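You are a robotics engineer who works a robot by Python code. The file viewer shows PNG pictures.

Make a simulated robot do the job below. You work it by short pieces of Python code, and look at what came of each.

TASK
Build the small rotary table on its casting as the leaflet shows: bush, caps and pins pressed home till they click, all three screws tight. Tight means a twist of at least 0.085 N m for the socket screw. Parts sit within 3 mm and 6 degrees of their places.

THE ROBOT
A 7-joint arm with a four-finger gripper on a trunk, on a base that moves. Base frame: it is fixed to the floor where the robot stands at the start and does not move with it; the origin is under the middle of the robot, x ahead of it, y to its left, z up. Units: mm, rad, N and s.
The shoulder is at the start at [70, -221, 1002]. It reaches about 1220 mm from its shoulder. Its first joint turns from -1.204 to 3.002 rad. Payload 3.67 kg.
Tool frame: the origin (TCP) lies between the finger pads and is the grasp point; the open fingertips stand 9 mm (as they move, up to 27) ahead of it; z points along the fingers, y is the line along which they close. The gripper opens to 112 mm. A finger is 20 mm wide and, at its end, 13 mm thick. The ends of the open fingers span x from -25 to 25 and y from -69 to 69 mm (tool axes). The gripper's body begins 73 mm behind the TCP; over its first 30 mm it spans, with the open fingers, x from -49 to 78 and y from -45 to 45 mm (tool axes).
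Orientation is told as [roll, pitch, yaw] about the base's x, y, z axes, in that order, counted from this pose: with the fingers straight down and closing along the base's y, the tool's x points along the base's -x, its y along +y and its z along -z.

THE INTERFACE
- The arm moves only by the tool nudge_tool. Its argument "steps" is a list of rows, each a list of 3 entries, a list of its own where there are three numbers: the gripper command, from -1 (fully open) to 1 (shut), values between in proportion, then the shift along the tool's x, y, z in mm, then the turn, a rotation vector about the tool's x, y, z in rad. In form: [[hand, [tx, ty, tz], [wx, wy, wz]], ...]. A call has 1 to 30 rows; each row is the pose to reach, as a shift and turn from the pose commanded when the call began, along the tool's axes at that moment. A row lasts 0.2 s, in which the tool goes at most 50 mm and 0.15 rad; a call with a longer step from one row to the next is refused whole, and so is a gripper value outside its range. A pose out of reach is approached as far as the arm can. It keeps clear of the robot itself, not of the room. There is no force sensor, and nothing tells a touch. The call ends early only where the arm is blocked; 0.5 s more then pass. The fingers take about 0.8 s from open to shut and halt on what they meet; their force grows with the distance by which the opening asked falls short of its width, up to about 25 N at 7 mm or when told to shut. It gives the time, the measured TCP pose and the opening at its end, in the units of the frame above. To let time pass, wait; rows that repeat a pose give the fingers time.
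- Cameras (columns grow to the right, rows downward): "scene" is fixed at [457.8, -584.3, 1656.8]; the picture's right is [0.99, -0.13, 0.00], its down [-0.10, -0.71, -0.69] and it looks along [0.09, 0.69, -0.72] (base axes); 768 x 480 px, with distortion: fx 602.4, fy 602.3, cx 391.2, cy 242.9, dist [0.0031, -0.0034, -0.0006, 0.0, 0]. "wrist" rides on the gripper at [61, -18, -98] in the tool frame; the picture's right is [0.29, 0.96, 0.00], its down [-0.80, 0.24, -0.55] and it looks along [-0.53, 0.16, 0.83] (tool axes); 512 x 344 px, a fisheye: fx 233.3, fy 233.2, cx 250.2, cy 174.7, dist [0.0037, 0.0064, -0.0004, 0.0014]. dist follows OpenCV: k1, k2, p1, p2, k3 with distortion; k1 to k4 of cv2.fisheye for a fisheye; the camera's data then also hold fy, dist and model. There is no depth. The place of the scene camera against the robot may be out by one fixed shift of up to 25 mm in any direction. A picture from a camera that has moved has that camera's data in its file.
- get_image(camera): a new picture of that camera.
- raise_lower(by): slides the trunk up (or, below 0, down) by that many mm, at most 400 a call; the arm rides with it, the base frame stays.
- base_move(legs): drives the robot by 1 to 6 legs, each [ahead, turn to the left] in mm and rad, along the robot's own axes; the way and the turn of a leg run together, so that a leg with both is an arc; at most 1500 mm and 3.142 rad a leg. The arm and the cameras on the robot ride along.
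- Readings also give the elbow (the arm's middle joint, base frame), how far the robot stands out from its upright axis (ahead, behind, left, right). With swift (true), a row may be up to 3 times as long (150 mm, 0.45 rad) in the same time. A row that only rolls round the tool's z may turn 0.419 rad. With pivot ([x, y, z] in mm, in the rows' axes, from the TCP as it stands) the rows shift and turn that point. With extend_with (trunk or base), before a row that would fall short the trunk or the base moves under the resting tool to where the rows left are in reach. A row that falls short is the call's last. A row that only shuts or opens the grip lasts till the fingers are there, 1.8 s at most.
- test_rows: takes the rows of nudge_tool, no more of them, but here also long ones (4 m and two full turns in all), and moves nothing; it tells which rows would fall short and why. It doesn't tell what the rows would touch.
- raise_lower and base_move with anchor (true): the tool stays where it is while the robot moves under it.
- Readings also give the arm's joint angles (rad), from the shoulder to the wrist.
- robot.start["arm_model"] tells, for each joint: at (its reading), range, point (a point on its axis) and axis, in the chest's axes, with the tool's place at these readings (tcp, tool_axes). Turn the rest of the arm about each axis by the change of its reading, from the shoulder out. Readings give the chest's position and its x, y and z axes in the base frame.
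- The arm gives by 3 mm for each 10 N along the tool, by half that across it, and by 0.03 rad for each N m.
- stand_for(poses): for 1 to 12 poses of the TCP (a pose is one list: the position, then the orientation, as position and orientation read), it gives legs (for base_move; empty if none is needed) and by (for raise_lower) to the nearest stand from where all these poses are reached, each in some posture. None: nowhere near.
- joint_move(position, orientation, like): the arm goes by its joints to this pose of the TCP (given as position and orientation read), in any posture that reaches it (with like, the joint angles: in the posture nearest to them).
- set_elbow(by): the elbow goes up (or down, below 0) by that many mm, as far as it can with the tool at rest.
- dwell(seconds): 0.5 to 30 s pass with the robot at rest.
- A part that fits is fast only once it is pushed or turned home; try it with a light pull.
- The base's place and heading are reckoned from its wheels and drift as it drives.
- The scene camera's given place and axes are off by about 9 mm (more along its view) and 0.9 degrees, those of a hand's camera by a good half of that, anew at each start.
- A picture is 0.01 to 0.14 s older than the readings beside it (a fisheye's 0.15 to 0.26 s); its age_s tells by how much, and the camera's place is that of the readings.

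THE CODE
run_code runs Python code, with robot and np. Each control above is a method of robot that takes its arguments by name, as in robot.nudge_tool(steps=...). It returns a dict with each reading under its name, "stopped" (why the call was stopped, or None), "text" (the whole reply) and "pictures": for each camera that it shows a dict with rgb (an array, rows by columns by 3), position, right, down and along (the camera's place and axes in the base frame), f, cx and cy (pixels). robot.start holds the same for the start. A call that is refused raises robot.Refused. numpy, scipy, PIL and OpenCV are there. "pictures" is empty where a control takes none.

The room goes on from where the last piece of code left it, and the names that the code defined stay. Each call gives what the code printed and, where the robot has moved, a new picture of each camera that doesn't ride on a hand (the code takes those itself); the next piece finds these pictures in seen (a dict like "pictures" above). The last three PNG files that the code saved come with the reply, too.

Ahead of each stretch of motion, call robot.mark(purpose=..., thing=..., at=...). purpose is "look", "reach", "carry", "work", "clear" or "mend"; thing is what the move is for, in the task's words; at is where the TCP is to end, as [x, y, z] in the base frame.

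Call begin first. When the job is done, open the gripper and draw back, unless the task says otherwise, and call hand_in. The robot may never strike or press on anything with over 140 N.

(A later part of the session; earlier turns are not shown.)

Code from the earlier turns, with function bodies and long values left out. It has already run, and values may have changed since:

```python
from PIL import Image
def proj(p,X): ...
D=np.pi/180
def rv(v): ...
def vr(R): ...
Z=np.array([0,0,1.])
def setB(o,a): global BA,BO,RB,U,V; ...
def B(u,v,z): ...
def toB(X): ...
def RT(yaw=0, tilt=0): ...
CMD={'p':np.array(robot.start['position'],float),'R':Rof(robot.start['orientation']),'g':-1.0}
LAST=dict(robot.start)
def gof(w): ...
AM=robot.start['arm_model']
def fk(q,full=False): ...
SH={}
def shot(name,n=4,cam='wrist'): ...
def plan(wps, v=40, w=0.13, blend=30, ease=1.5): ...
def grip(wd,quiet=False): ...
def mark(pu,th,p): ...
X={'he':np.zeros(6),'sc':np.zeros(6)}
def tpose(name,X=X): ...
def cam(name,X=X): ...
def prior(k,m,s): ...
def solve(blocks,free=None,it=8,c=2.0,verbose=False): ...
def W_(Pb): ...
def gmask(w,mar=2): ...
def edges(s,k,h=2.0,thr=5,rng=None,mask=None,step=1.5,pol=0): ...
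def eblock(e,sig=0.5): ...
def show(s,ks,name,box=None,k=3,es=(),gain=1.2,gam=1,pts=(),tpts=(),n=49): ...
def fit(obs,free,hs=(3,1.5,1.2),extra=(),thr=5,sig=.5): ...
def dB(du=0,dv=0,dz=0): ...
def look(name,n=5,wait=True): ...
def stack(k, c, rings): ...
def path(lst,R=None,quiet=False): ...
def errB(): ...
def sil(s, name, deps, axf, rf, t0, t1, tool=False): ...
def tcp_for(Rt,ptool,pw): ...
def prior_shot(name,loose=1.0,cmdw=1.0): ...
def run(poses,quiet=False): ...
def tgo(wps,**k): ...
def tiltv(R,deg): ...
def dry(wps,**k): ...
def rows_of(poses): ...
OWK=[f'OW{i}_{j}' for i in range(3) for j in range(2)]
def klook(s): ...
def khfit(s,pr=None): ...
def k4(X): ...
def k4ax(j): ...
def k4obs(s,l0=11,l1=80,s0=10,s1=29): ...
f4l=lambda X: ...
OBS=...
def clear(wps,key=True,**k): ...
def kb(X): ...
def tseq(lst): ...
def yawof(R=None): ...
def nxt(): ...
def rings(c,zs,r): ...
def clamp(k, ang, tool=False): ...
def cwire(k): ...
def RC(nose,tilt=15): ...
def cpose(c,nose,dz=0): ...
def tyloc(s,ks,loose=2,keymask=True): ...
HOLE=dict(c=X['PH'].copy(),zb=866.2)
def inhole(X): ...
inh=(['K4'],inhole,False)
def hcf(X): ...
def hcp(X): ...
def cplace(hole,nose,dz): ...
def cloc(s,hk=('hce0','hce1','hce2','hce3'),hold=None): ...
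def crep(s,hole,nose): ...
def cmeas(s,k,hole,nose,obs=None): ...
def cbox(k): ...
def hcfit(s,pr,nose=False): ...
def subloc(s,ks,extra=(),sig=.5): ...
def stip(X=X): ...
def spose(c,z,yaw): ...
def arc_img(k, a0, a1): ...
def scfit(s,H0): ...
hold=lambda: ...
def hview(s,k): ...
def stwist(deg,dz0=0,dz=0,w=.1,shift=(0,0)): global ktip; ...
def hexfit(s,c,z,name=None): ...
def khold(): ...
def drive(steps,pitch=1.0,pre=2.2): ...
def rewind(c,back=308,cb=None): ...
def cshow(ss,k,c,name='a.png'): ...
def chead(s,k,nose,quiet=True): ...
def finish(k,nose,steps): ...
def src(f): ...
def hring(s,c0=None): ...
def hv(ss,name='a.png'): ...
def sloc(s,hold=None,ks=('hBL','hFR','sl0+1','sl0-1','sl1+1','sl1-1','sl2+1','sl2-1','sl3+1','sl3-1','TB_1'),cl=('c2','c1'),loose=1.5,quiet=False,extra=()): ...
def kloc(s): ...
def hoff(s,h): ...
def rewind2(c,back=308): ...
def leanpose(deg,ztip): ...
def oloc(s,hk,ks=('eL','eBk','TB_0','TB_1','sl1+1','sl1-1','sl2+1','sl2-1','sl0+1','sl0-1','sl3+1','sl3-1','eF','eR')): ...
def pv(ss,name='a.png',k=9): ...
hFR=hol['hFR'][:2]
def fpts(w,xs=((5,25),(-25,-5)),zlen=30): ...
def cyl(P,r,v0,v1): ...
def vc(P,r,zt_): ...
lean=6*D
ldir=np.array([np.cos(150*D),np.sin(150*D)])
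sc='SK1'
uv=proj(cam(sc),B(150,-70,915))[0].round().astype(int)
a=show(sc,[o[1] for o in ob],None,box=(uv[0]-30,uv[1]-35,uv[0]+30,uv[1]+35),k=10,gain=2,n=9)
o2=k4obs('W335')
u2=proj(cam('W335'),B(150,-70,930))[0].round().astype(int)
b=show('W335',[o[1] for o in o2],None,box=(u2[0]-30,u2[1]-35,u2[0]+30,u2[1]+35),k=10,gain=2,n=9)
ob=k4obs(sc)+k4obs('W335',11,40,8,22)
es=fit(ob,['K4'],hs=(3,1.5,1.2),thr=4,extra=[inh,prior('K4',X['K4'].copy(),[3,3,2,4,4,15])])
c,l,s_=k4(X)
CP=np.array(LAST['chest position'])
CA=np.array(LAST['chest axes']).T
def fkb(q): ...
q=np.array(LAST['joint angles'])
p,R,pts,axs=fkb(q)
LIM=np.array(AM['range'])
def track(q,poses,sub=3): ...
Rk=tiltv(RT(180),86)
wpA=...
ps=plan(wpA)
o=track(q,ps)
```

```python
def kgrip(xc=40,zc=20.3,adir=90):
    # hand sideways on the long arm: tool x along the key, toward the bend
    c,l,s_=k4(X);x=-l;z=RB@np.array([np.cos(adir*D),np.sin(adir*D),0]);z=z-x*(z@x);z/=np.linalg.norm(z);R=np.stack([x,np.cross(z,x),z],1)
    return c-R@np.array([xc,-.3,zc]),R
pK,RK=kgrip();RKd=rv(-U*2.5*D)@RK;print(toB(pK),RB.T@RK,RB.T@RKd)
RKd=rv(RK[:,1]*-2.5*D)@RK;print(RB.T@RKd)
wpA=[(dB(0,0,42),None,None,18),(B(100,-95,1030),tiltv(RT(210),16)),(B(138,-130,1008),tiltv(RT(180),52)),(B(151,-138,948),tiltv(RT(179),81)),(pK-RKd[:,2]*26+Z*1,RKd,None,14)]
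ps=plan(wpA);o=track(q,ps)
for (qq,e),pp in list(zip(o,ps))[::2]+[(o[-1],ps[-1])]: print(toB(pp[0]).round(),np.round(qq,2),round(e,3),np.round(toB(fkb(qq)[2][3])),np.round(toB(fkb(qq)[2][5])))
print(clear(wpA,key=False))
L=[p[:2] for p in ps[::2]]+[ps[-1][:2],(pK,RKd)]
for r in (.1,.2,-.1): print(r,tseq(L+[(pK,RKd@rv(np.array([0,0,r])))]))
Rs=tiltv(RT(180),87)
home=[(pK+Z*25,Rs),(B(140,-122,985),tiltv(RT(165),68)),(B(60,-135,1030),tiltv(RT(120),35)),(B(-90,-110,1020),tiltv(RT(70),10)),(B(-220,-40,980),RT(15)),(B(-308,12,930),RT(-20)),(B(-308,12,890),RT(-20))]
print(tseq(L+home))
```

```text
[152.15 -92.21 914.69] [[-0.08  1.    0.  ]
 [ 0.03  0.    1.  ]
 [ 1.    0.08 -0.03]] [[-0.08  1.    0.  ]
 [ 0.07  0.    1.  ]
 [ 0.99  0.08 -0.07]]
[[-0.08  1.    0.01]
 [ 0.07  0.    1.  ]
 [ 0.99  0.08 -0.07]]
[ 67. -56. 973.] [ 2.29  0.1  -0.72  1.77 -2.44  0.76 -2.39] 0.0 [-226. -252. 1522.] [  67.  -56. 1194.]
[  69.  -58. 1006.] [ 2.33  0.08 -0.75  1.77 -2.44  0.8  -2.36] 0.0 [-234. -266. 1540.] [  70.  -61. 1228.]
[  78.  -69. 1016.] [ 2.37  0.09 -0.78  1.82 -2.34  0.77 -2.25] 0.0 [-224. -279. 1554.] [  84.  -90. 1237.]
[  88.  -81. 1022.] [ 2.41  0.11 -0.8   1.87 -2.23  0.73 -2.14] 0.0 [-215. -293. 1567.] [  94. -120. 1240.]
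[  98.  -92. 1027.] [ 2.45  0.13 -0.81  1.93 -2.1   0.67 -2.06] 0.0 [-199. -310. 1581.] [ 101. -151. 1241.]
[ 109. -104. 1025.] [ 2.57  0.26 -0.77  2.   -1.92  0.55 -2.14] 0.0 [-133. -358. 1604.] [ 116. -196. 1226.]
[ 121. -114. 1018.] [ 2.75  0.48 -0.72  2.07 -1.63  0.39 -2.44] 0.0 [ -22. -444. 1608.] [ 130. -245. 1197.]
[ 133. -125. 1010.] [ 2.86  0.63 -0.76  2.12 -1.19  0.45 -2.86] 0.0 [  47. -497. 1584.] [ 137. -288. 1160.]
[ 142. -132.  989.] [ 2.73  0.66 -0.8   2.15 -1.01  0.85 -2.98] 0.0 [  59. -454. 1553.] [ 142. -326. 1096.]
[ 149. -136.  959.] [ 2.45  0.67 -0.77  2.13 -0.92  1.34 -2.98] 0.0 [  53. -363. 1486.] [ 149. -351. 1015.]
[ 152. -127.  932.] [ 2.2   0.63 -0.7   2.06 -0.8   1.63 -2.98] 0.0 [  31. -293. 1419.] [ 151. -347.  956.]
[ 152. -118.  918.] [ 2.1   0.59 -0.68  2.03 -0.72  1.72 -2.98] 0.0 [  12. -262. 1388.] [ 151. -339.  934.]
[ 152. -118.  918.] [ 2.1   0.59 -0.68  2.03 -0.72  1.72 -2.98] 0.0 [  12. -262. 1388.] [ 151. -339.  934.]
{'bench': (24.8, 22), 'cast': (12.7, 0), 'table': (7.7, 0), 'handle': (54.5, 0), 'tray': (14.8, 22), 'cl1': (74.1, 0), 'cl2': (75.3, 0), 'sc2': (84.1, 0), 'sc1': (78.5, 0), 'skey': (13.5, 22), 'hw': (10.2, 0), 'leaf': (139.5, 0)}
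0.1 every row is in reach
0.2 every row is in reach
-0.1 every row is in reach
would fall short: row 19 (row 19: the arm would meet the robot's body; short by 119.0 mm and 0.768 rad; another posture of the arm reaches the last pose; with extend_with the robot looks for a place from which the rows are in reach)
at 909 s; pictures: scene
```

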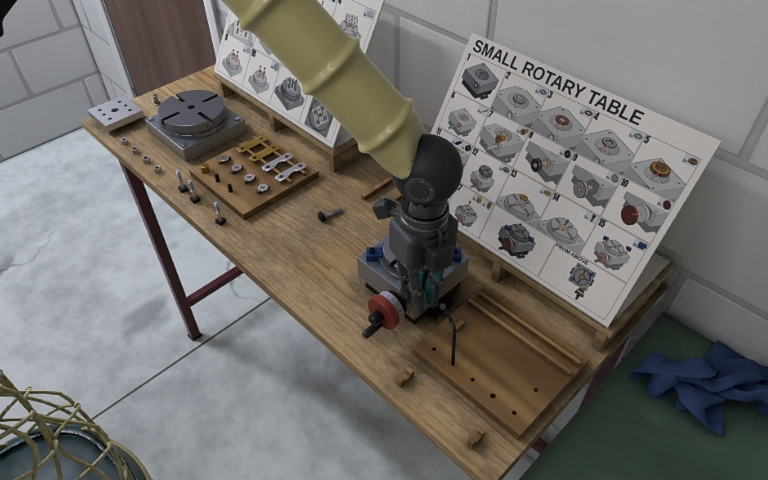

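```python
for n,p in SH.items():
    if p['cam']=='wrist' and n[0]=='W' and n[1:].isdigit() and 115<int(n[1:])<150: print(n,toB(p['tcp']).round(),round(yawof(p['Rt'])),round(np.degrees(np.arccos(-p['Rt'][2,2]))),p['q'],p['open'])
def simpath(q0,lst,start):
    ps=[];a=start
    for b in lst:
        n=int(max(np.linalg.norm(b[0]-a[0])/25,np.linalg.norm(vr(a[1].T@b[1]))/.1,1))+1
        for t in np.linspace(0,1,n+1)[1:]: ps.append((a[0]+(b[0]-a[0])*t,a[1]@rv(vr(a[1].T@b[1])*t),t==1))
        a=b
    o=track(q0,ps)
    for (qq,e),pp in zip(o,ps):
        if pp[2]: print(toB(pp[0]).round(),np.round(qq,2),round(e,3),'elbow',np.round(toB(fkb(qq)[2][3])))
    return o[-1][0]
qK=o[-1][0];simpath(qK,home,(pK,RKd))
print(robot.test_rows(steps=rows_of([(p,R,1) for p,R in L+home[:4]]))['text'])
print(LAST['robot x, y, heading'],LAST['trunk travel left (down, up)'],LAST['stands out'])
```

```text
W116 [152. -88. 906.] -195 0 [ 2.56  1.42  0.32  1.71 -1.48 -1.29 -2.61] 17.9
W117 [151. -88. 905.] -195 0 [ 2.56  1.42  0.32  1.71 -1.48 -1.29 -2.6 ] 9.9
W118 [151. -89. 946.] -195 0 [ 2.64  1.44  0.33  1.72 -1.48 -1.38 -2.61] 9.9
W119 [ -1. -15. 993.] -188 0 [ 2.41  1.11  0.49  1.74 -1.26 -1.24 -2.53] 9.9
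W120 [ -1. -15. 993.] -188 0 [ 2.41  1.11  0.49  1.74 -1.26 -1.24 -2.53] 9.9
W121 [ -6. -13. 995.] -188 0 [ 2.4   1.1   0.49  1.74 -1.26 -1.23 -2.53] 9.9
W122 [ -3. -13. 993.] -188 0 [ 2.4   1.1   0.49  1.74 -1.26 -1.23 -2.53] 9.9
W123 [ -3. -13. 988.] -188 0 [ 2.4   1.1   0.48  1.74 -1.26 -1.22 -2.53] 9.9
W124 [ -4. -15. 985.] -188 0 [ 2.4   1.1   0.48  1.74 -1.26 -1.22 -2.53] 9.9
W125 [ -4. -14. 986.] -188 0 [ 2.4   1.1   0.48  1.74 -1.26 -1.22 -2.53] 30.0
W126 [-311.    7.  910.] -20 0 [ 2.29  0.29  0.24  1.81 -0.68 -0.62  0.95] 11.8
W127 [-311.    8.  886.] -20 0 [ 2.26  0.28  0.23  1.8  -0.68 -0.58  0.95] 11.8
W128 [-311.    7.  886.] -20 0 [ 2.26  0.28  0.23  1.8  -0.68 -0.58  0.95] 6.6
W129 [-311.    6.  907.] -20 0 [ 2.29  0.28  0.23  1.81 -0.67 -0.61  0.94] 0.1
W130 [-310.    8.  886.] -20 0 [ 2.26  0.28  0.23  1.8  -0.69 -0.59  0.96] 10.6
W131 [-310.    8.  886.] -20 0 [ 2.26  0.28  0.23  1.81 -0.69 -0.58  0.96] 6.2
W132 [-310.    6.  889.] -20 0 [ 2.26  0.28  0.23  1.81 -0.68 -0.59  0.96] 6.2
Traceback (most recent call last):
  File "code349", line 2, in <module>
    if p['cam']=='wrist' and n[0]=='W' and n[1:].isdigit() and 115<int(n[1:])<150: print(n,toB(p['tcp']).round(),round(yawof(p['Rt'])),round(np.degrees(np.arccos(-p['Rt'][2,2]))),p['q'],p['open'])
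                                                                                                                                       ~~~~~^^^^^^^^^^^^^^^^^^^^^^^^^^^^^^^^^^^^^^
ValueError: cannot convert float NaN to integer
at 909 s; pictures: none, as the robot has not moved
```

```python
for i in range(133,150):
    p=SH.get(f'W{i}')
    if p: print(i,toB(p['tcp']).round(),round(yawof(p['Rt'])),round(np.degrees(np.arccos(np.clip(-p['Rt'][2,2],-1,1)))),p['q'],p['open'])
def simpath(q0,lst,start):
    ps=[];a=start
    for b in lst:
        n=int(max(np.linalg.norm(b[0]-a[0])/25,np.linalg.norm(vr(a[1].T@b[1]))/.1,1))+1
        for t in np.linspace(0,1,n+1)[1:]: ps.append((a[0]+(b[0]-a[0])*t,a[1]@rv(vr(a[1].T@b[1])*t),t==1))
        a=b
    o=track(q0,ps)
    for (qq,e),pp in zip(o,ps):
        if pp[2]: print(toB(pp[0]).round(),np.round(qq,2),round(e,3),'elbow',np.round(toB(fkb(qq)[2][3])))
    return o[-1][0]
qK=o[-1][0];simpath(qK,home,(pK,RKd))
print(robot.test_rows(steps=rows_of([(p,R,1) for p,R in L+home[:4]]))['text'])
print(LAST['robot x, y, heading'],LAST['trunk travel left (down, up)'],LAST['stands out'])
```

```text
133 [-311.    7.  908.] -20 0 [ 2.29  0.29  0.24  1.81 -0.67 -0.61  0.95] 6.2
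134 [154. -96. 936.] 25 90 [ 2.7   1.12 -0.64  1.99 -1.08  1.19  2.97] 0.1
135 [-203.   -6.  922.] -126 0 [ 2.38  0.29  0.02  1.84 -0.44 -0.56  2.46] 26.0
136 [-201.   -5.  887.] -126 0 [ 2.32  0.29  0.01  1.83 -0.43 -0.51  2.45] 11.9
137 [-201.   -5.  887.] -126 0 [ 2.32  0.29  0.01  1.83 -0.43 -0.51  2.45] 5.5
138 [-201.   -6.  922.] -126 0 [ 2.37  0.3   0.02  1.84 -0.44 -0.56  2.46] 5.5
139 [ -60. -122. 1026.] -156 55 [ 2.81  0.55 -0.45  2.43 -0.38  0.69  2.6 ] 5.5
140 [155. -92. 923.] -179 83 [ 2.74  1.11 -0.65  2.   -1.04  1.04  2.96] 5.5
141 [156. -91. 919.] -179 83 [ 2.73  1.11 -0.64  1.99 -1.04  1.04  2.95] 5.5
142 [154. -90. 914.] -179 83 [ 2.72  1.12 -0.63  1.99 -1.04  1.04  2.95] 5.5
143 [155. -91. 910.] -179 83 [ 2.71  1.14 -0.62  1.98 -1.05  1.04  2.94] 5.5
144 [ 155. -116.  915.] -179 83 [ 2.74  1.1  -0.7   2.02 -1.06  1.09  2.96] 18.2
145 [129. -72. 997.] 68 6 [ 2.23  0.04 -0.89  1.76 -2.26  0.79  0.72] 24.0
146 [133. -71. 956.] 66 6 [ 2.19  0.08 -0.85  1.76 -2.2   0.72  0.7 ] 14.0
147 [132. -73. 982.] 66 6 [ 2.21  0.06 -0.88  1.77 -2.21  0.76  0.71] 5.1
148 [  26.   -9. 1080.] -98 0 [ 2.35 -0.02 -0.76  1.68 -2.48  0.96 -2.34] 5.1
149 [  12.   -0. 1076.] -98 0 [ 2.35 -0.04 -0.75  1.67 -2.48  0.97 -2.33] 5.1
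[152. -92. 940.] [ 2.21  0.65 -0.65  2.01 -0.78  1.61 -2.95] 0.0 elbow [  37. -298. 1419.]
[ 140. -122.  985.] [ 2.51  0.56 -0.8   2.15 -0.93  1.17 -2.64] 0.0 elbow [   9. -364. 1530.]
[  60. -135. 1030.] [ 2.91  0.53 -0.63  2.21 -1.21  0.14 -1.6 ] 0.0 elbow [   3. -509. 1621.]
[ -90. -110. 1020.] [ 2.75  0.41 -0.24  2.14 -0.58 -0.39 -1.03] 0.0 elbow [ -70. -432. 1627.]
[-220.  -40.  980.] [ 2.5   0.11 -0.11  1.95 -0.03 -0.54 -0.31] 0.0 elbow [-234. -319. 1594.]
[-308.   12.  930.] [ 2.35 -0.1  -0.11  1.81  0.28 -0.56  0.18] 0.0 elbow [-346. -271. 1539.]
[-308.   12.  890.] [ 2.28 -0.09 -0.11  1.8   0.29 -0.51  0.17] 0.0 elbow [-344. -250. 1514.]
every row is in reach
[-295.5, -2.7, 0.744] [-650.0, 190.0] [714.0, 280.0, 300.0, 672.0]
at 909 s; pictures: scene
```

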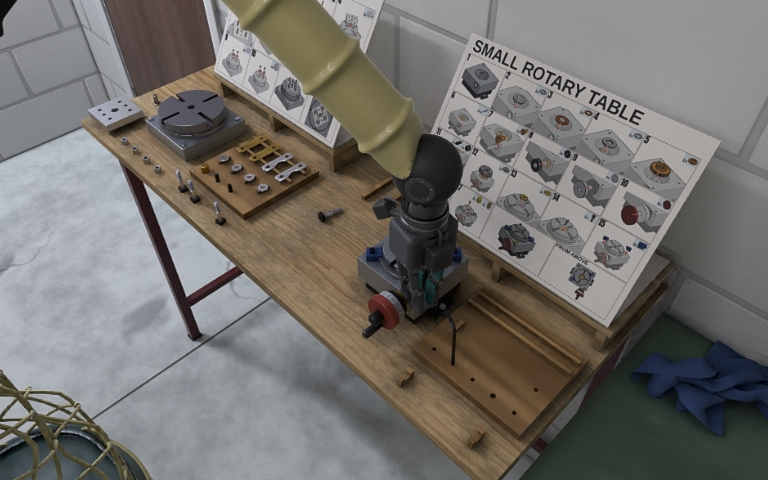

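```python
home=[(pK+Z*25,Rs),(B(125,-115,1000),tiltv(RT(172),80)),(B(15,-135,1020),tiltv(RT(135),68)),(B(-65,-122,1015),tiltv(RT(102),53)),(B(-185,-52,975),tiltv(RT(40),14)),(B(-295,5,930),RT(-18)),(B(-308,12,890),RT(-20))]
simpath(qK,home,(pK,RKd))
print(tseq(L+home))
print(clear(wpA,key=False))
```

```text
[152. -92. 940.] [ 2.21  0.65 -0.65  2.01 -0.78  1.61 -2.95] 0.0 elbow [  37. -298. 1419.]
[ 125. -115. 1000.] [ 2.46  0.6  -0.75  2.16 -0.86  1.4  -2.84] 0.0 elbow [  23. -355. 1508.]
[  15. -135. 1020.] [ 2.69  0.55 -0.66  2.39 -0.73  1.07 -2.4 ] 0.0 elbow [   8. -425. 1577.]
[ -65. -122. 1015.] [ 2.77  0.52 -0.44  2.43 -0.39  0.69 -2.02] 0.0 elbow [ -11. -448. 1603.]
[-185.  -52.  975.] [ 2.53  0.05 -0.24  2.1   0.57 -0.23 -1.37] 0.0 elbow [-256. -334. 1608.]
[-295.    5.  930.] [ 2.28 -0.36 -0.38  1.83  0.85 -0.72 -0.31] 0.0 elbow [-469. -282. 1497.]
[-308.   12.  890.] [ 2.22 -0.36 -0.37  1.8   0.89 -0.68 -0.28] 0.0 elbow [-472. -264. 1470.]
every row is in reach
{'bench': (24.8, 22), 'cast': (12.7, 0), 'table': (7.7, 0), 'handle': (54.5, 0), 'tray': (14.8, 22), 'cl1': (74.1, 0), 'cl2': (75.3, 0), 'sc2': (84.1, 0), 'sc1': (78.5, 0), 'skey': (13.5, 22), 'hw': (10.2, 0), 'leaf': (139.5, 0)}
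at 909 s; pictures: scene
```

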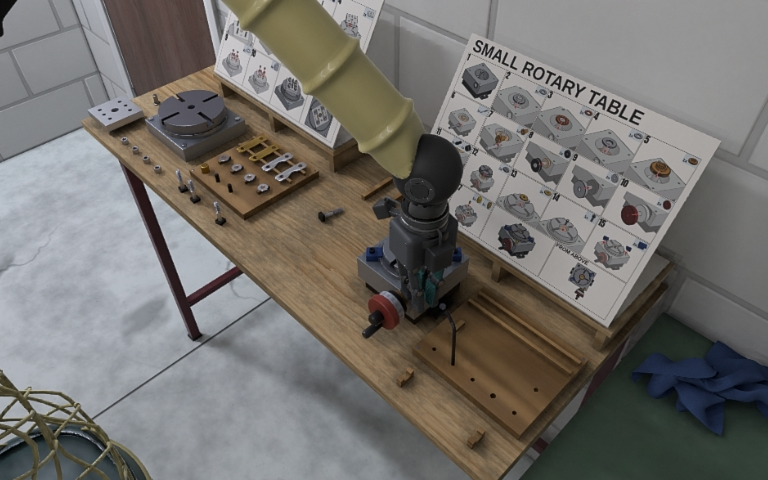

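```python
mark('clear','yellow pointer',dB(0,0,40))
path([(0,0,-2.6)],quiet=True);grip(15.5,quiet=True)
wpA=[(dB(0,0,44),None,None,16),(B(100,-95,1030),tiltv(RT(210),16),24),(B(138,-130,1008),tiltv(RT(180),52)),(B(151,-138,948),tiltv(RT(179),81)),(pK-RKd[:,2]*24+Z*1,RKd,None,14)]
mark('reach','hex key',pK);tgo(wpA,w=.11)
s=nxt();look(s)
ob=k4obs(s,11,80);show(s,[o[1] for o in ob]+['nail0','TH_0','TH3_0','TH1_0','hFR','eF','eR'],'a.png',k=2,gain=1.5,n=15)
```

```text
t 916.0 cmd [ 152.   -116.15  917.43] err [-2.87  0.73  0.57] mrad [-0.  5. -2.] open 23.7 q [ 2.12  0.6  -0.67  2.03 -0.73  1.7  -3.  ]
at 917 s; pictures: scene, a.png
```

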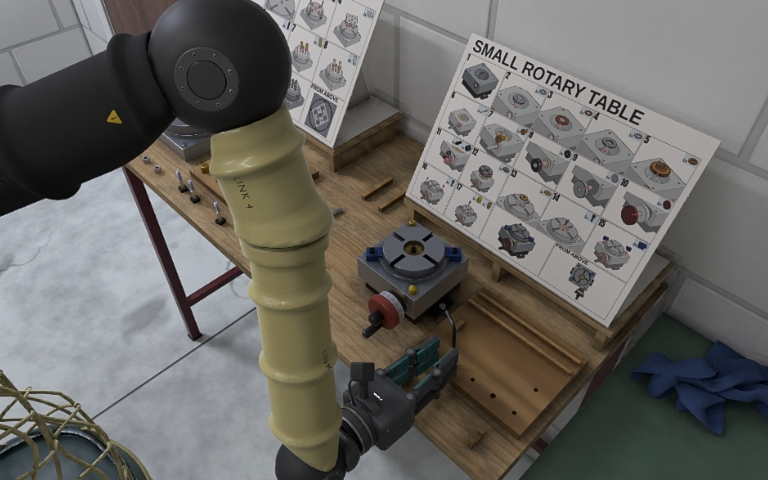

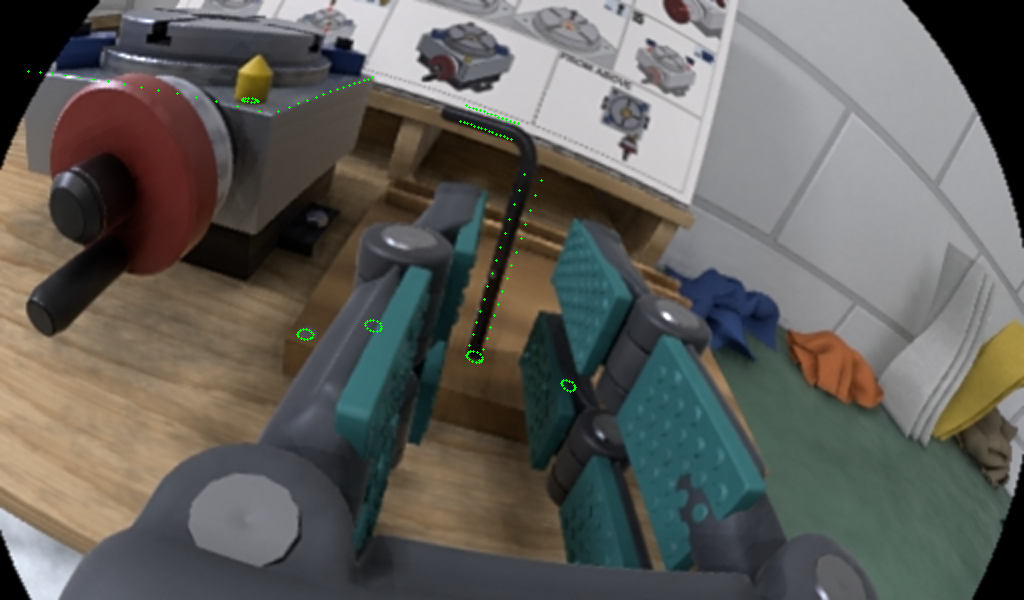

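```python
sc2='SK2';shot(sc2,6,'scene')
SH[s]['prior']=prior_shot(s,loose=1.5)
K0=X['K4'].copy();X['K4'][0]-=2;X['K4'][3]+=2
ks=stack('PF',hFR,[(5.95,945.3),(5.95,935.3)]);ps_=sil(s,'pfs',['PF','PF_0'],lambda X:(W_([*X['PF'],936]),Z),lambda X:5.95,0,8.5)
obk=k4obs(s,11,76)+k4obs(sc2,11,40)+k4obs(sc)+k4obs('W335',11,40,8,22)
obl=[(s,k) for k in ps_+['nail0','eR']]
for h in (3,1.5,1.2):
    es=[e for e in (edges(o[0],o[1],h,4) for o in obk+obl) if e]
    sd=solve([eblock(e,.5 if e['s']==s else .8) for e in es]+[SH[s]['prior'],inh,prior('K4',K0,[4,4,2,5,5,15])],free=['K4','T'+s],it=6)
print(X['K4'],sd['K4'],'d',X['T'+s][:3]@RB,X['T'+s][3:]@RB,sd['T'+s]);print([(e['k'],len(e['t']),round(np.median(eblock(e,1)[1](X)),2)) for e in es])
t,R=tpose(s);c,l,s_=k4(X);print('key in tool',R.T@(c-t),R.T@l,R.T@s_)
show(s,[o[1] for o in obk+obl if o[0]==s],'a.png',box=(110,20,310,200),k=6,gain=1.6,n=15,es=es)
```

```text
[146.74 -68.72 953.78  10.56  -5.23 152.78] [0.26 0.39 0.21 0.3  0.5  1.07] d [0.22 0.37 0.24] [ 0.32  3.24 -1.45] [0.35 0.34 0.25 2.18 2.5  2.46]
[('k4L@W339+1', 29, np.float64(-0.26)), ('k4L@W339-1', 58, np.float64(0.12)), ('k4S@W339+1', 18, np.float64(0.06)), ('k4S@W339-1', 18, np.float64(-0.05)), ('k4L@SK2+1', 9, np.float64(-0.22)), ('k4L@SK2-1', 9, np.float64(0.0)), ('k4S@SK2+1', 7, np.float64(-0.69)), ('k4S@SK2-1', 4, np.float64(1.08)), ('k4L@SK1+1', 21, np.float64(-0.11)), ('k4L@SK1-1', 21, np.float64(0.02)), ('k4S@SK1+1', 7, np.float64(0.48)), ('k4S@SK1-1', 6, np.float64(0.36)), ('k4S@W335+1', 10, np.float64(-0.11)), ('k4S@W335-1', 9, np.float64(-0.15)), ('pfs@W339+1', 8, np.float64(-0.01)), ('pfs@W339-1', 8, np.float64(-0.05)), ('eR', 27, np.float64(0.05))]
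key in tool [39.75 -2.61 44.3 ] [-1.    0.02  0.02] [-0.01 -0.89  0.46]
at 917 s; pictures: a.png
```

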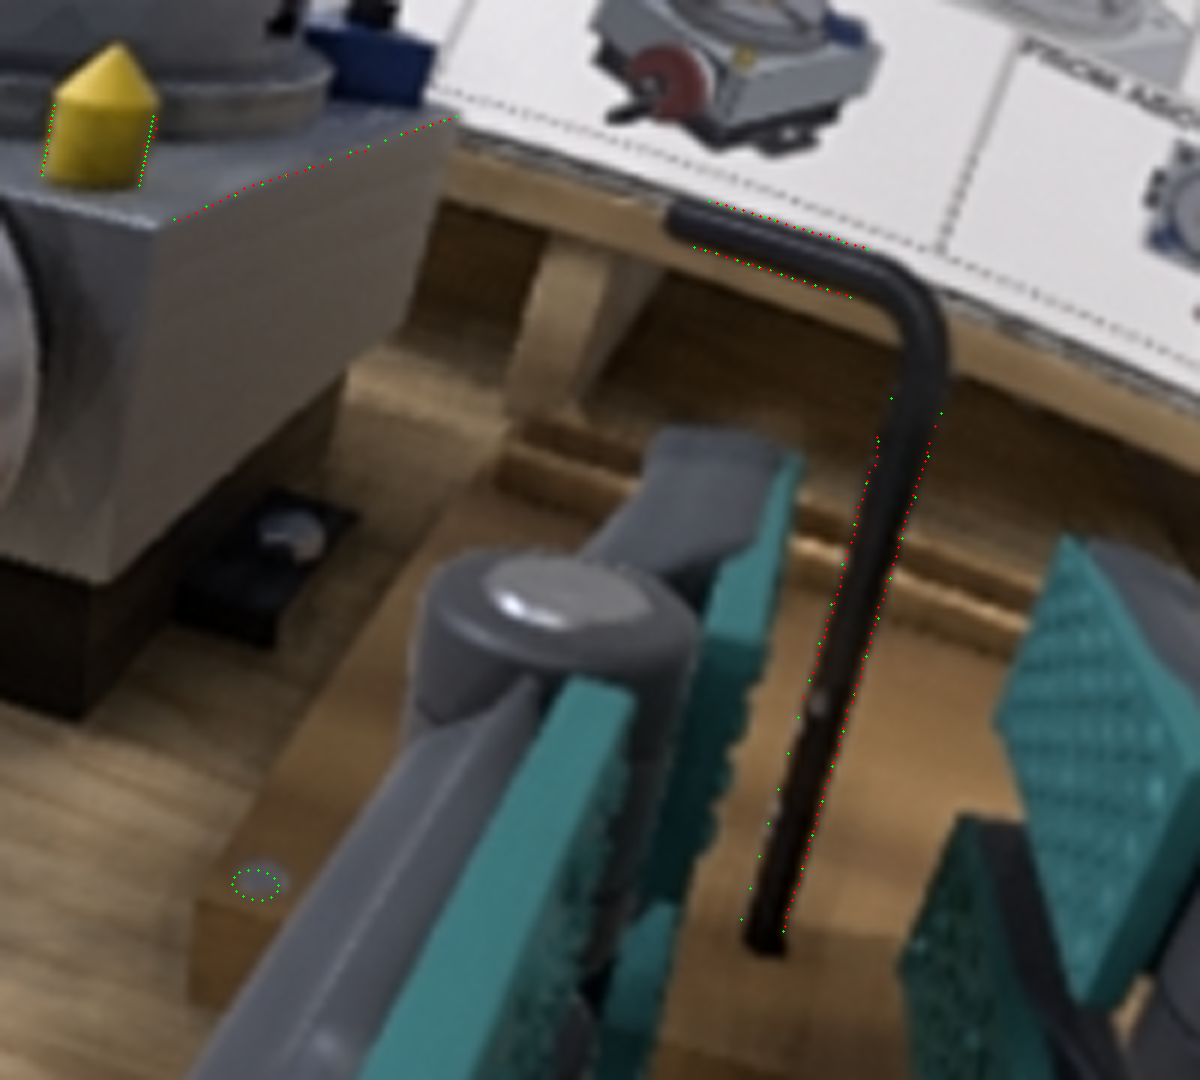

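```python
R_=CMD['R'];pg=CMD['p']+R_@np.array([-.3,-.7,25.0])
mark('reach','hex key',pg);tgo([(pg,None,16,10)])
s=nxt();look(s)
def kfit2(s,lm=True,hole=True,l1=30):
    SH[s]['prior']=prior_shot(s,loose=1.5);SH[s]['hmask']=gmask(SH[s]['open'],0)
    ps_=sil(s,'pfs',['PF','PF_0'],lambda X:(W_([*X['PF'],936]),Z),lambda X:5.95,0,8.5);ob=k4obs(s,11,l1)+[(s,k) for k in ps_+['eR','nail0']];K0=X['K4'].copy()
    for h in (3,1.5,1.2):
        es=[e for e in (edges(o[0],o[1],h,4) for o in ob) if e]
        sd=solve([eblock(e) for e in es]+[SH[s]['prior'],inh,prior('K4',K0,[.6,.4,.3,.8,.5,3])],free=['K4','T'+s],it=6)
    print(X['K4'],'d',X['T'+s][:3]@RB,X['T'+s][3:]@RB);t,R=tpose(s);c,l,s_=k4(X);print('key in tool',R.T@(c-t),R.T@l,R.T@s_)
    show(s,[o[1] for o in ob],'a.png',box=(110,10,330,210),k=5,gain=1.6,n=15,es=es)
kfit2(s,l1=76)
```

```text
t 918.0 cmd [151.49 -91.24 915.26] err [-2.25  1.62 -0.56] mrad [-2.  5. -3.] open 15.7 q [ 2.06  0.54 -0.66  1.99 -0.66  1.7  -2.93]
[146.48 -68.76 953.9   10.83  -5.18 152.25] d [-0.92  0.73 -0.77] [-2.34  2.64 -2.65]
key in tool [41.13 -0.91 18.71] [-1.    0.03  0.02] [-0.01 -0.89  0.46]
at 918 s; pictures: scene, a.png
```

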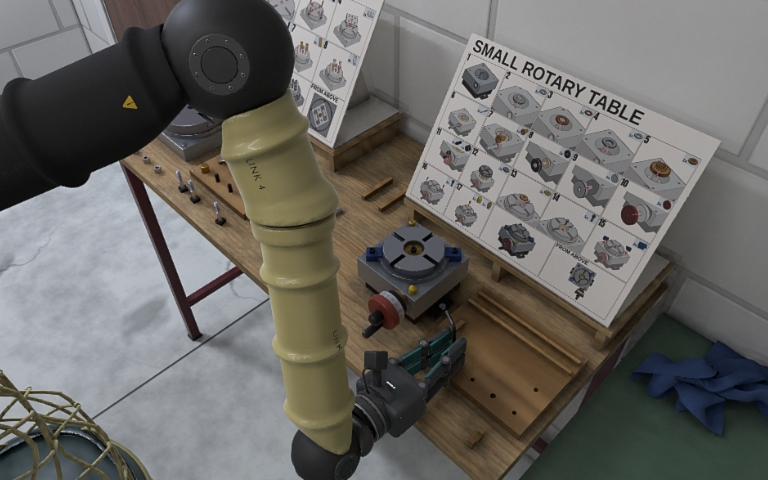

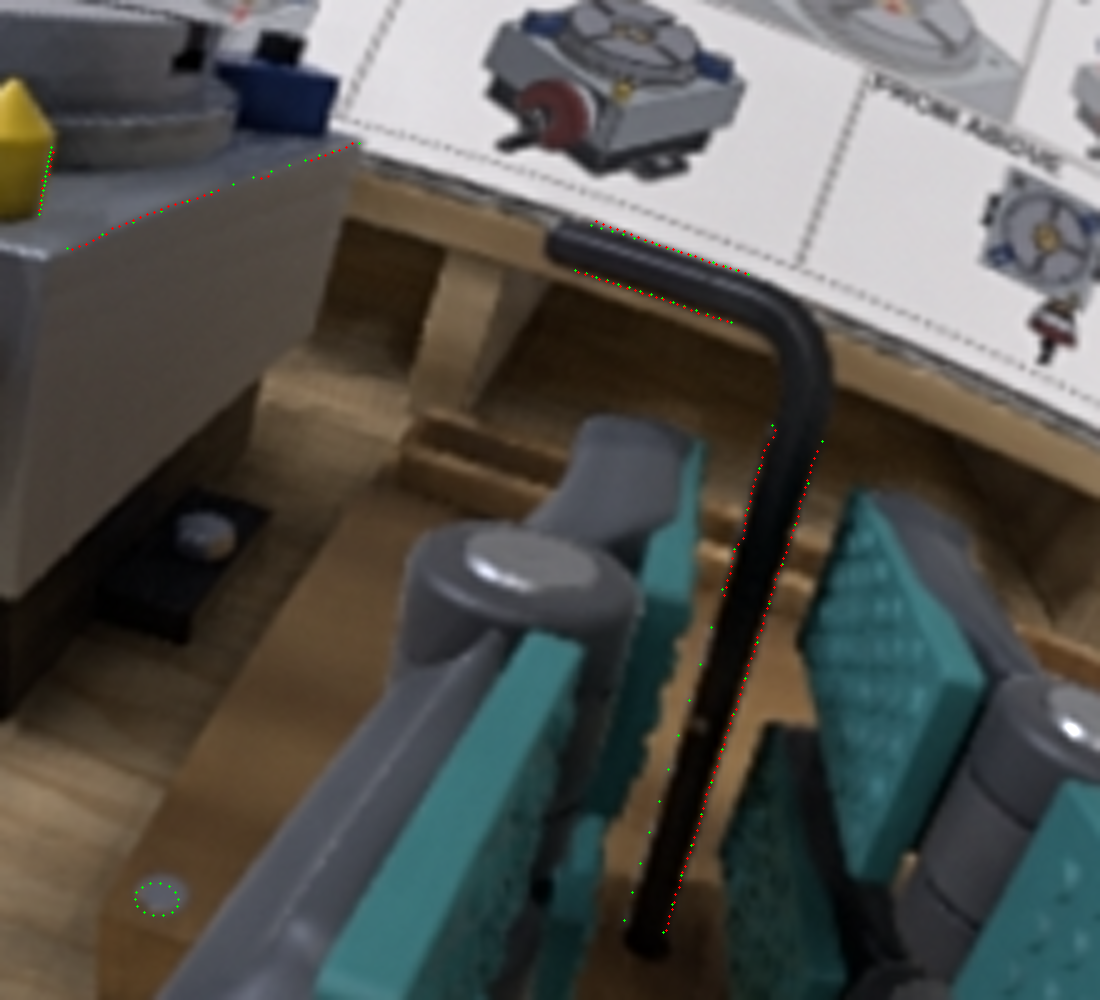

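```python
run([(dB(1.1,0,0),CMD['R'],gof(9)),(dB(1.1,0,0),CMD['R'],1.0)],quiet=True);grip(0)
s=nxt();look(s)
ct,lt=np.array([41.1,-.3,18.7]),np.array([-1,0,.02])
piv=CMD['p']+CMD['R']@(ct+lt*85.5)   # middle of the hole
Rs=tiltv(RT(180),87.6);Q=Rs@CMD['R'].T;pS=piv+Q@(CMD['p']-piv);axk=-(Rs@lt)
print(toB(piv),toB(pS),axk@RB)
mark('carry','hex key',pS+axk*22)
tgo([(pS+Z*.5,Rs,None,4),(pS+axk*7,Rs,None,3.5),(pS+axk*22,Rs,None,6)],w=.035,blend=1.5)
s1=s;s=nxt();look(s)
X['KH']=np.array([41.1,-.3,18.7,2,0,-50.]);ob,es=khfit(s)
Image.fromarray(np.hstack([show(x,[o[1] for o in ob],None,box=(170,30,310,210),k=5,gain=1.6,n=11) for x in (s1,s)])).save('a.png')
```

```text
t 919.4 cmd [152.59 -91.24 915.26] err [-0.98  0.91 -1.46] mrad [-1.  5. -3.] open 5.6 q [ 2.06  0.55 -0.66  1.99 -0.66  1.7  -2.93]
[156.15 -74.11 869.63] [156.45 -92.64 914.85] [-0.    0.02  1.  ]
t 922.2 cmd [156.45 -92.16 936.85] err [-1.39  0.4  -0.55] mrad [1. 2. 0.] open 5.6 q [ 2.11  0.56 -0.68  1.99 -0.7   1.7  -2.85]
fit res 0.112 {'KH': ([40.97, 0.09, 18.68, 2.1, 0.04, -50.93], [0.14, 0.12, 0.48, 0.49, 0.29, 4.76])}
at 923 s; pictures: scene, a.png
```

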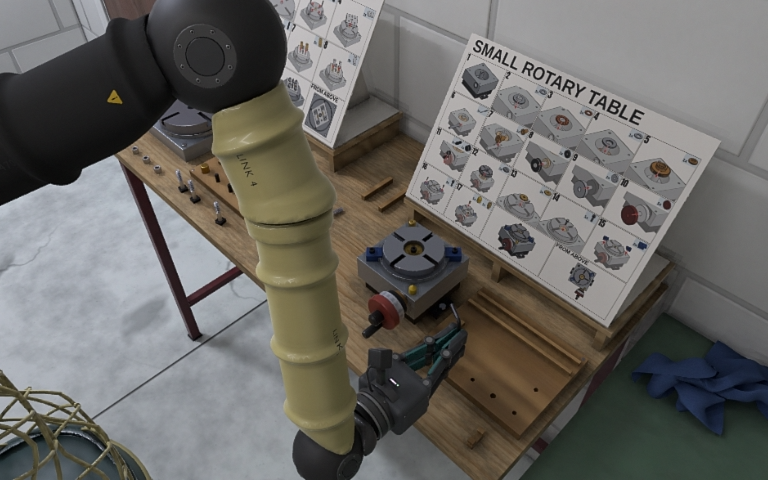

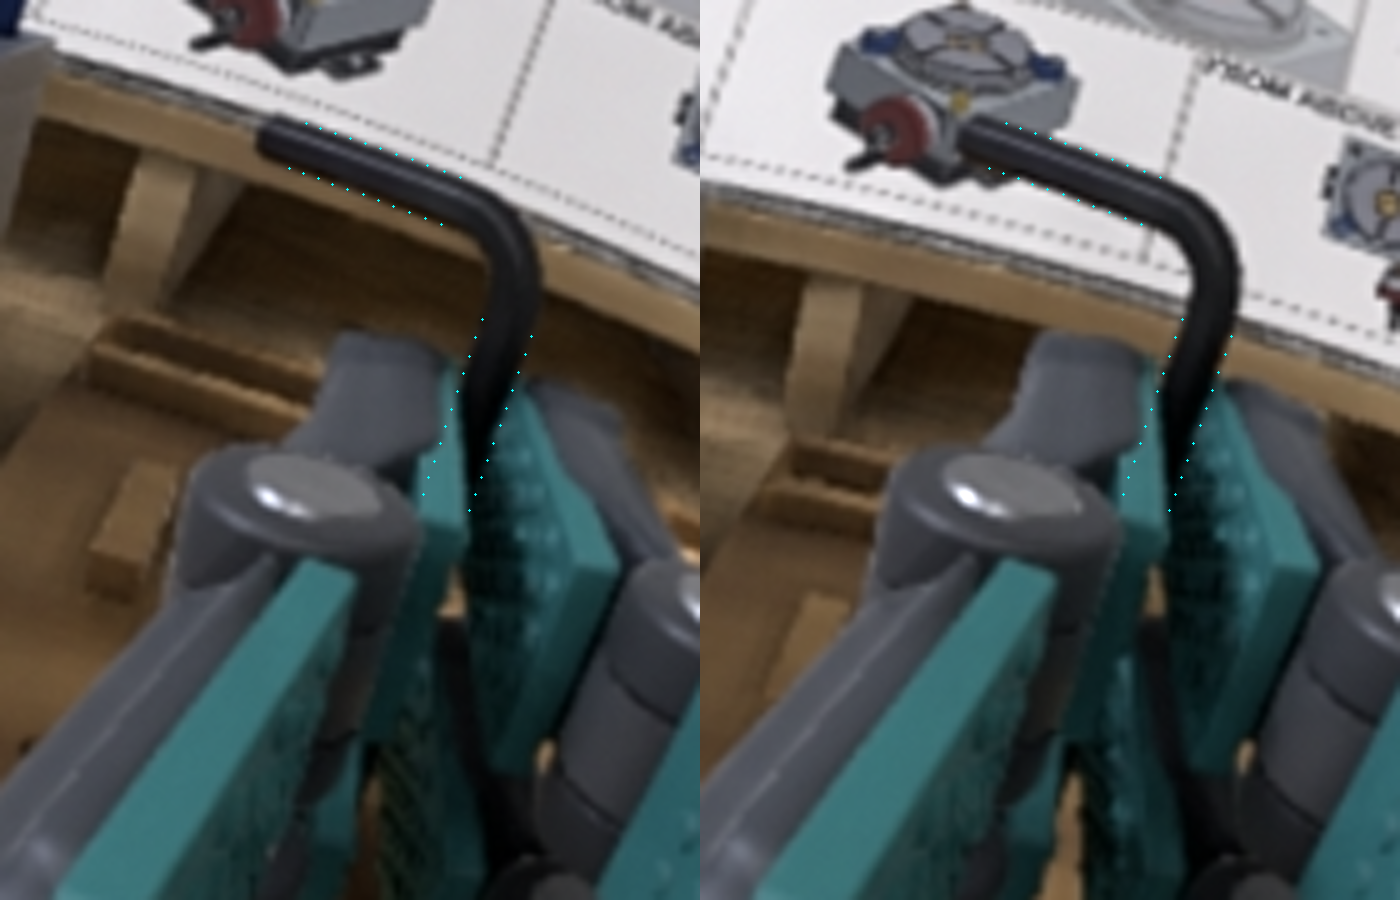

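```python
Rhm=RT(-19.85);cHome=B(-322.67,-28.08,862.6)
pHm=tcp_for(Rhm,(41,-.2,0),B(-322.2,-28.2,887.5));print(toB(pHm))
home=[(B(130,-112,1000),tiltv(RT(172),80)),(B(15,-135,1020),tiltv(RT(135),68)),(B(-65,-122,1015),tiltv(RT(102),53)),(B(-185,-52,975),tiltv(RT(42),15)),(B(-296,4,945),RT(-14)),(pHm+Z*24,Rhm,None,12)]
ps=plan(home,v=28,w=.1);o=track(np.array(LAST['joint angles']),ps)
for (qq,e),pp in list(zip(o,ps))[::4]+[(o[-1],ps[-1])]: print(toB(pp[0]).round(),np.round(qq,2),round(e,3),np.round(toB(fkb(qq)[2][3])),'keytip',toB(pp[0]+pp[1]@np.array([-52,0,20.])).round())
print(dry(home,v=28,w=.1),clear(home,key=False))
idx=np.unique(np.linspace(0,len(ps)-1,26).round().astype(int));print(tseq([ps[i][:2] for i in idx]+[(pHm,Rhm)]))
```

```text
[-308.47   10.43  887.5 ]
[153. -95. 945.] [ 2.14  0.55 -0.7   2.02 -0.71  1.69 -2.84] 0.0 [  -5. -261. 1410.] keytip [152. -78. 892.]
[  97. -119. 1006.] [ 2.37  0.44 -0.77  2.23 -0.77  1.46 -2.56] 0.0 [ -52. -304. 1515.] keytip [  81. -110.  953.]
[  30. -131. 1017.] [ 2.51  0.39 -0.71  2.36 -0.74  1.26 -2.28] 0.0 [ -71. -344. 1566.] keytip [  -3. -126.  973.]
[ -25. -129. 1018.] [ 2.61  0.36 -0.6   2.42 -0.63  1.   -1.99] 0.0 [ -87. -378. 1601.] keytip [ -70. -123.  986.]
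[ -73. -117. 1012.] [ 2.67  0.33 -0.45  2.42 -0.45  0.72 -1.72] 0.0 [-102. -398. 1621.] keytip [-124. -105.  993.]
[-112.  -94.  999.] [ 2.65  0.24 -0.31  2.35 -0.16  0.42 -1.5 ] 0.0 [-154. -384. 1629.] keytip [-162.  -71.  987.]
[-152.  -72.  986.] [ 2.61  0.17 -0.23  2.23  0.09  0.1  -1.3 ] 0.0 [-196. -364. 1624.] keytip [-194.  -37.  977.]
[-192.  -49.  973.] [ 2.54  0.08 -0.19  2.1   0.3  -0.19 -1.08] 0.0 [-244. -335. 1608.] keytip [-224.   -4.  963.]
[-236.  -26.  961.] [ 2.45 -0.1  -0.22  2.    0.51 -0.38 -0.77] 0.0 [-338. -309. 1580.] keytip [-250.   26.  948.]
[-280.   -4.  949.] [ 2.37 -0.24 -0.28  1.88  0.66 -0.59 -0.41] 0.0 [-413. -292. 1540.] keytip [-274.   48.  931.]
[-307.   10.  915.] [ 2.28 -0.3  -0.3   1.81  0.73 -0.65 -0.18] 0.0 [-440. -273. 1503.] keytip [-290.   59.  895.]
[-308.   10.  912.] [ 2.28 -0.3  -0.3   1.81  0.74 -0.64 -0.17] 0.0 [-441. -271. 1500.] keytip [-291.   59.  892.]
(42, 'every row is in reach') {'bench': (26.6, 33), 'cast': (52.1, 16), 'table': (68.3, 15), 'handle': (52.7, 0), 'tray': (46.1, 0), 'cl1': (132.5, 0), 'cl2': (45.8, 16), 'sc2': (47.0, 15), 'sc1': (142.7, 0), 'skey': (0.0, 0), 'hw': (30.7, 5), 'leaf': (157.3, 0)}
every row is in reach
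at 923 s; pictures: scene
```

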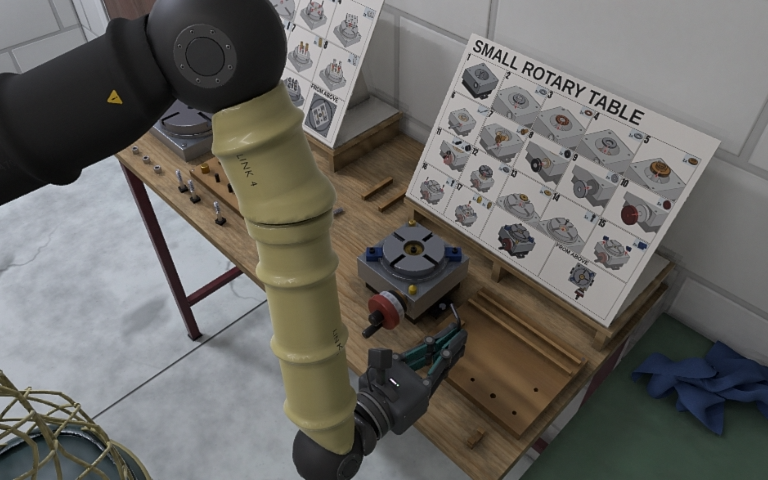

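```python
del OBS['skey']
home=[(B(132,-112,1012),tiltv(RT(172),80)),(B(15,-135,1030),tiltv(RT(135),68)),(B(-65,-122,1018),tiltv(RT(102),53)),(B(-185,-52,975),tiltv(RT(42),15)),(B(-296,4,945),RT(-14)),(pHm+Z*24,Rhm,None,18)]
print(dry(home,v=42,w=.148))
mark('carry','hex key',pHm);tgo(home,v=42,w=.148)
s=nxt();klook(s);K1=X['KH'].copy();ob,es=khfit(s)
show(s,[o[1] for o in ob]+OWK+['ot'],'a.png',k=2,gain=1.5,n=15)
```

```text
(29, 'every row is in reach')
t 929.5 cmd [-308.47   10.43  911.5 ] err [-1.28  0.68  1.  ] mrad [-6.  0.  1.] open 5.6 q [ 2.29 -0.23 -0.23  1.8   0.58 -0.6  -0.06]
W343 tcp [-309.54   11.36  911.88] d [-1.07  0.93  0.38] open 5.6 tips z 886.249178711322
fit res 0.077 {'KH': ([41.02, -0.03, 18.56, 2.2, 0.11, -52.12], [0.14, 0.12, 0.48, 0.49, 0.29, 4.4])}
at 930 s; pictures: scene, a.png
```

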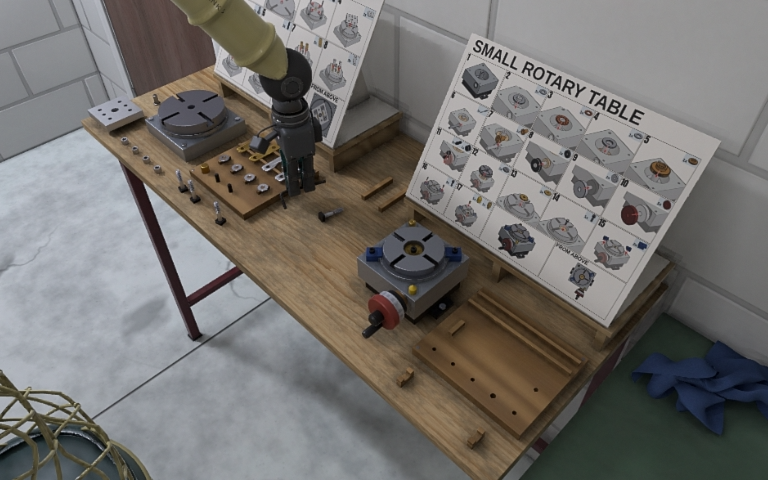

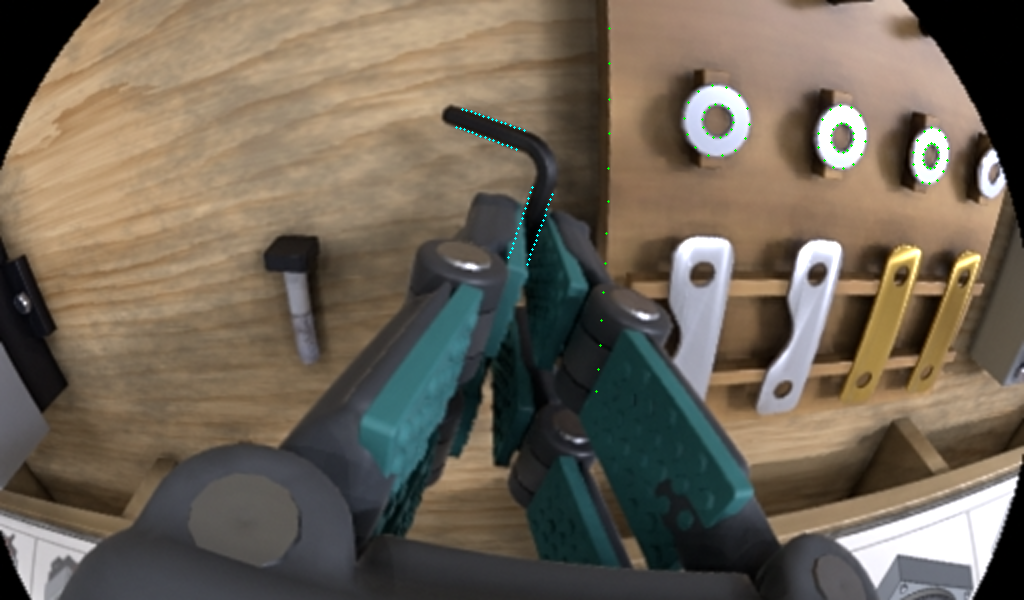

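```python
mark('carry','hex key',dB(2.5,-.6,-24.3))
tgo([(dB(2.5,-.6,-14),None,None,8),(dB(2.5,-.6,-24.3),None,None,3)],blend=1)
s=nxt();klook(s);X['KH'][5]=-25;ob,es=khfit(s);print(errB())
show(s,[o[1] for o in ob],'a.png',box=(170,20,330,150),k=6,gain=1.5,n=11)
```

```text
t 931.6 cmd [-305.97    9.83  887.2 ] err [-0.88  0.92  3.1 ] mrad [-10.  -2.  -1.] open 6.0 q [ 2.26 -0.21 -0.22  1.79  0.58 -0.58 -0.06]
W344 tcp [-306.86   10.5   889.06] d [-0.9   0.67  1.86] open 6.0 tips z 863.3867901999952
fit res 0.069 {'KH': ([40.92, 0.09, 18.54, 2.23, 0.15, -34.41], [0.14, 0.12, 0.49, 0.5, 0.29, 4.78])}
[-1.07  0.69  2.9 ]
at 932 s; pictures: scene, a.png
```

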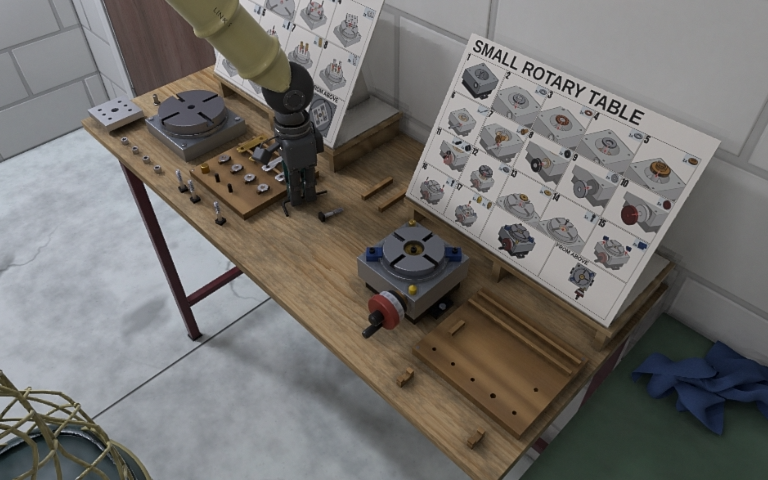

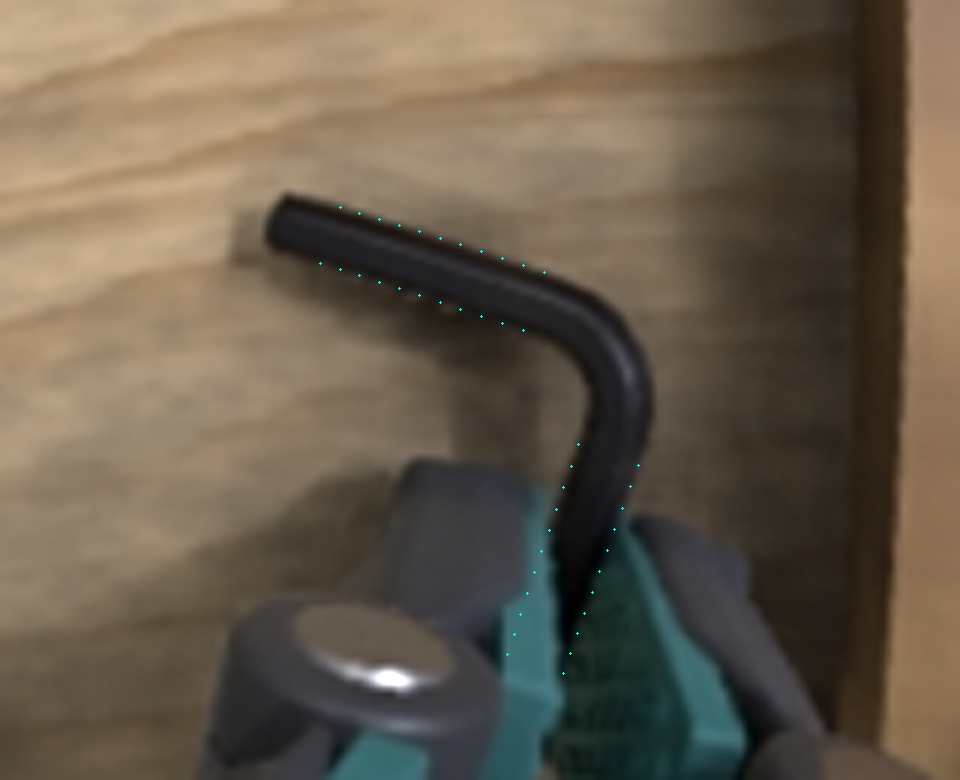

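```python
mark('clear','hex key',CMD['p'])
grip(9.6)
s=nxt();klook(s)
show(s,[],'a.png',box=(100,20,330,200),k=5,gain=1.5,n=11)
print([n for n in SH if SH[n]['cam']=='scene'][:60])
```

```text
t 932.8 cmd [-305.97    9.83  887.2 ] err [-1.25 -0.19  0.2 ] mrad [-1.  3.  0.] open 10.0 q [ 2.26 -0.21 -0.21  1.79  0.59 -0.56 -0.07]
W345 tcp [-306.81   10.55  887.73] d [-0.84  0.71  0.53] open 10.0 tips z 861.6516717873899
['S1', 'S5', 'S0', 'S8', 'S34', 'S35', 'S36', 'S38', 'S44', 'S45', 'S48', 'S52', 'S57', 'S60', 'S63', 'S67', 'S69', 'S75', 'S77', 'S81', 'S82', 'S86', 'S87', 'S89', 'S93', 'S94', 'S96', 'S97', 'S98', 'S99', 'S100', 'S101', 'S109', 'S115', 'S120', 'S125', 'S126', 'S134', 'S135', 'S136', 'S137', 'S139', 'S140', 'S141', 'S142', 'S144', 'S145', 'S147', 'S148', 'S149', 'S150', 'S151', 'S152', 'S154', 'S155', 'S157', 'S158', 'S159', 'S160', 'S161']
at 933 s; pictures: scene, a.png
```

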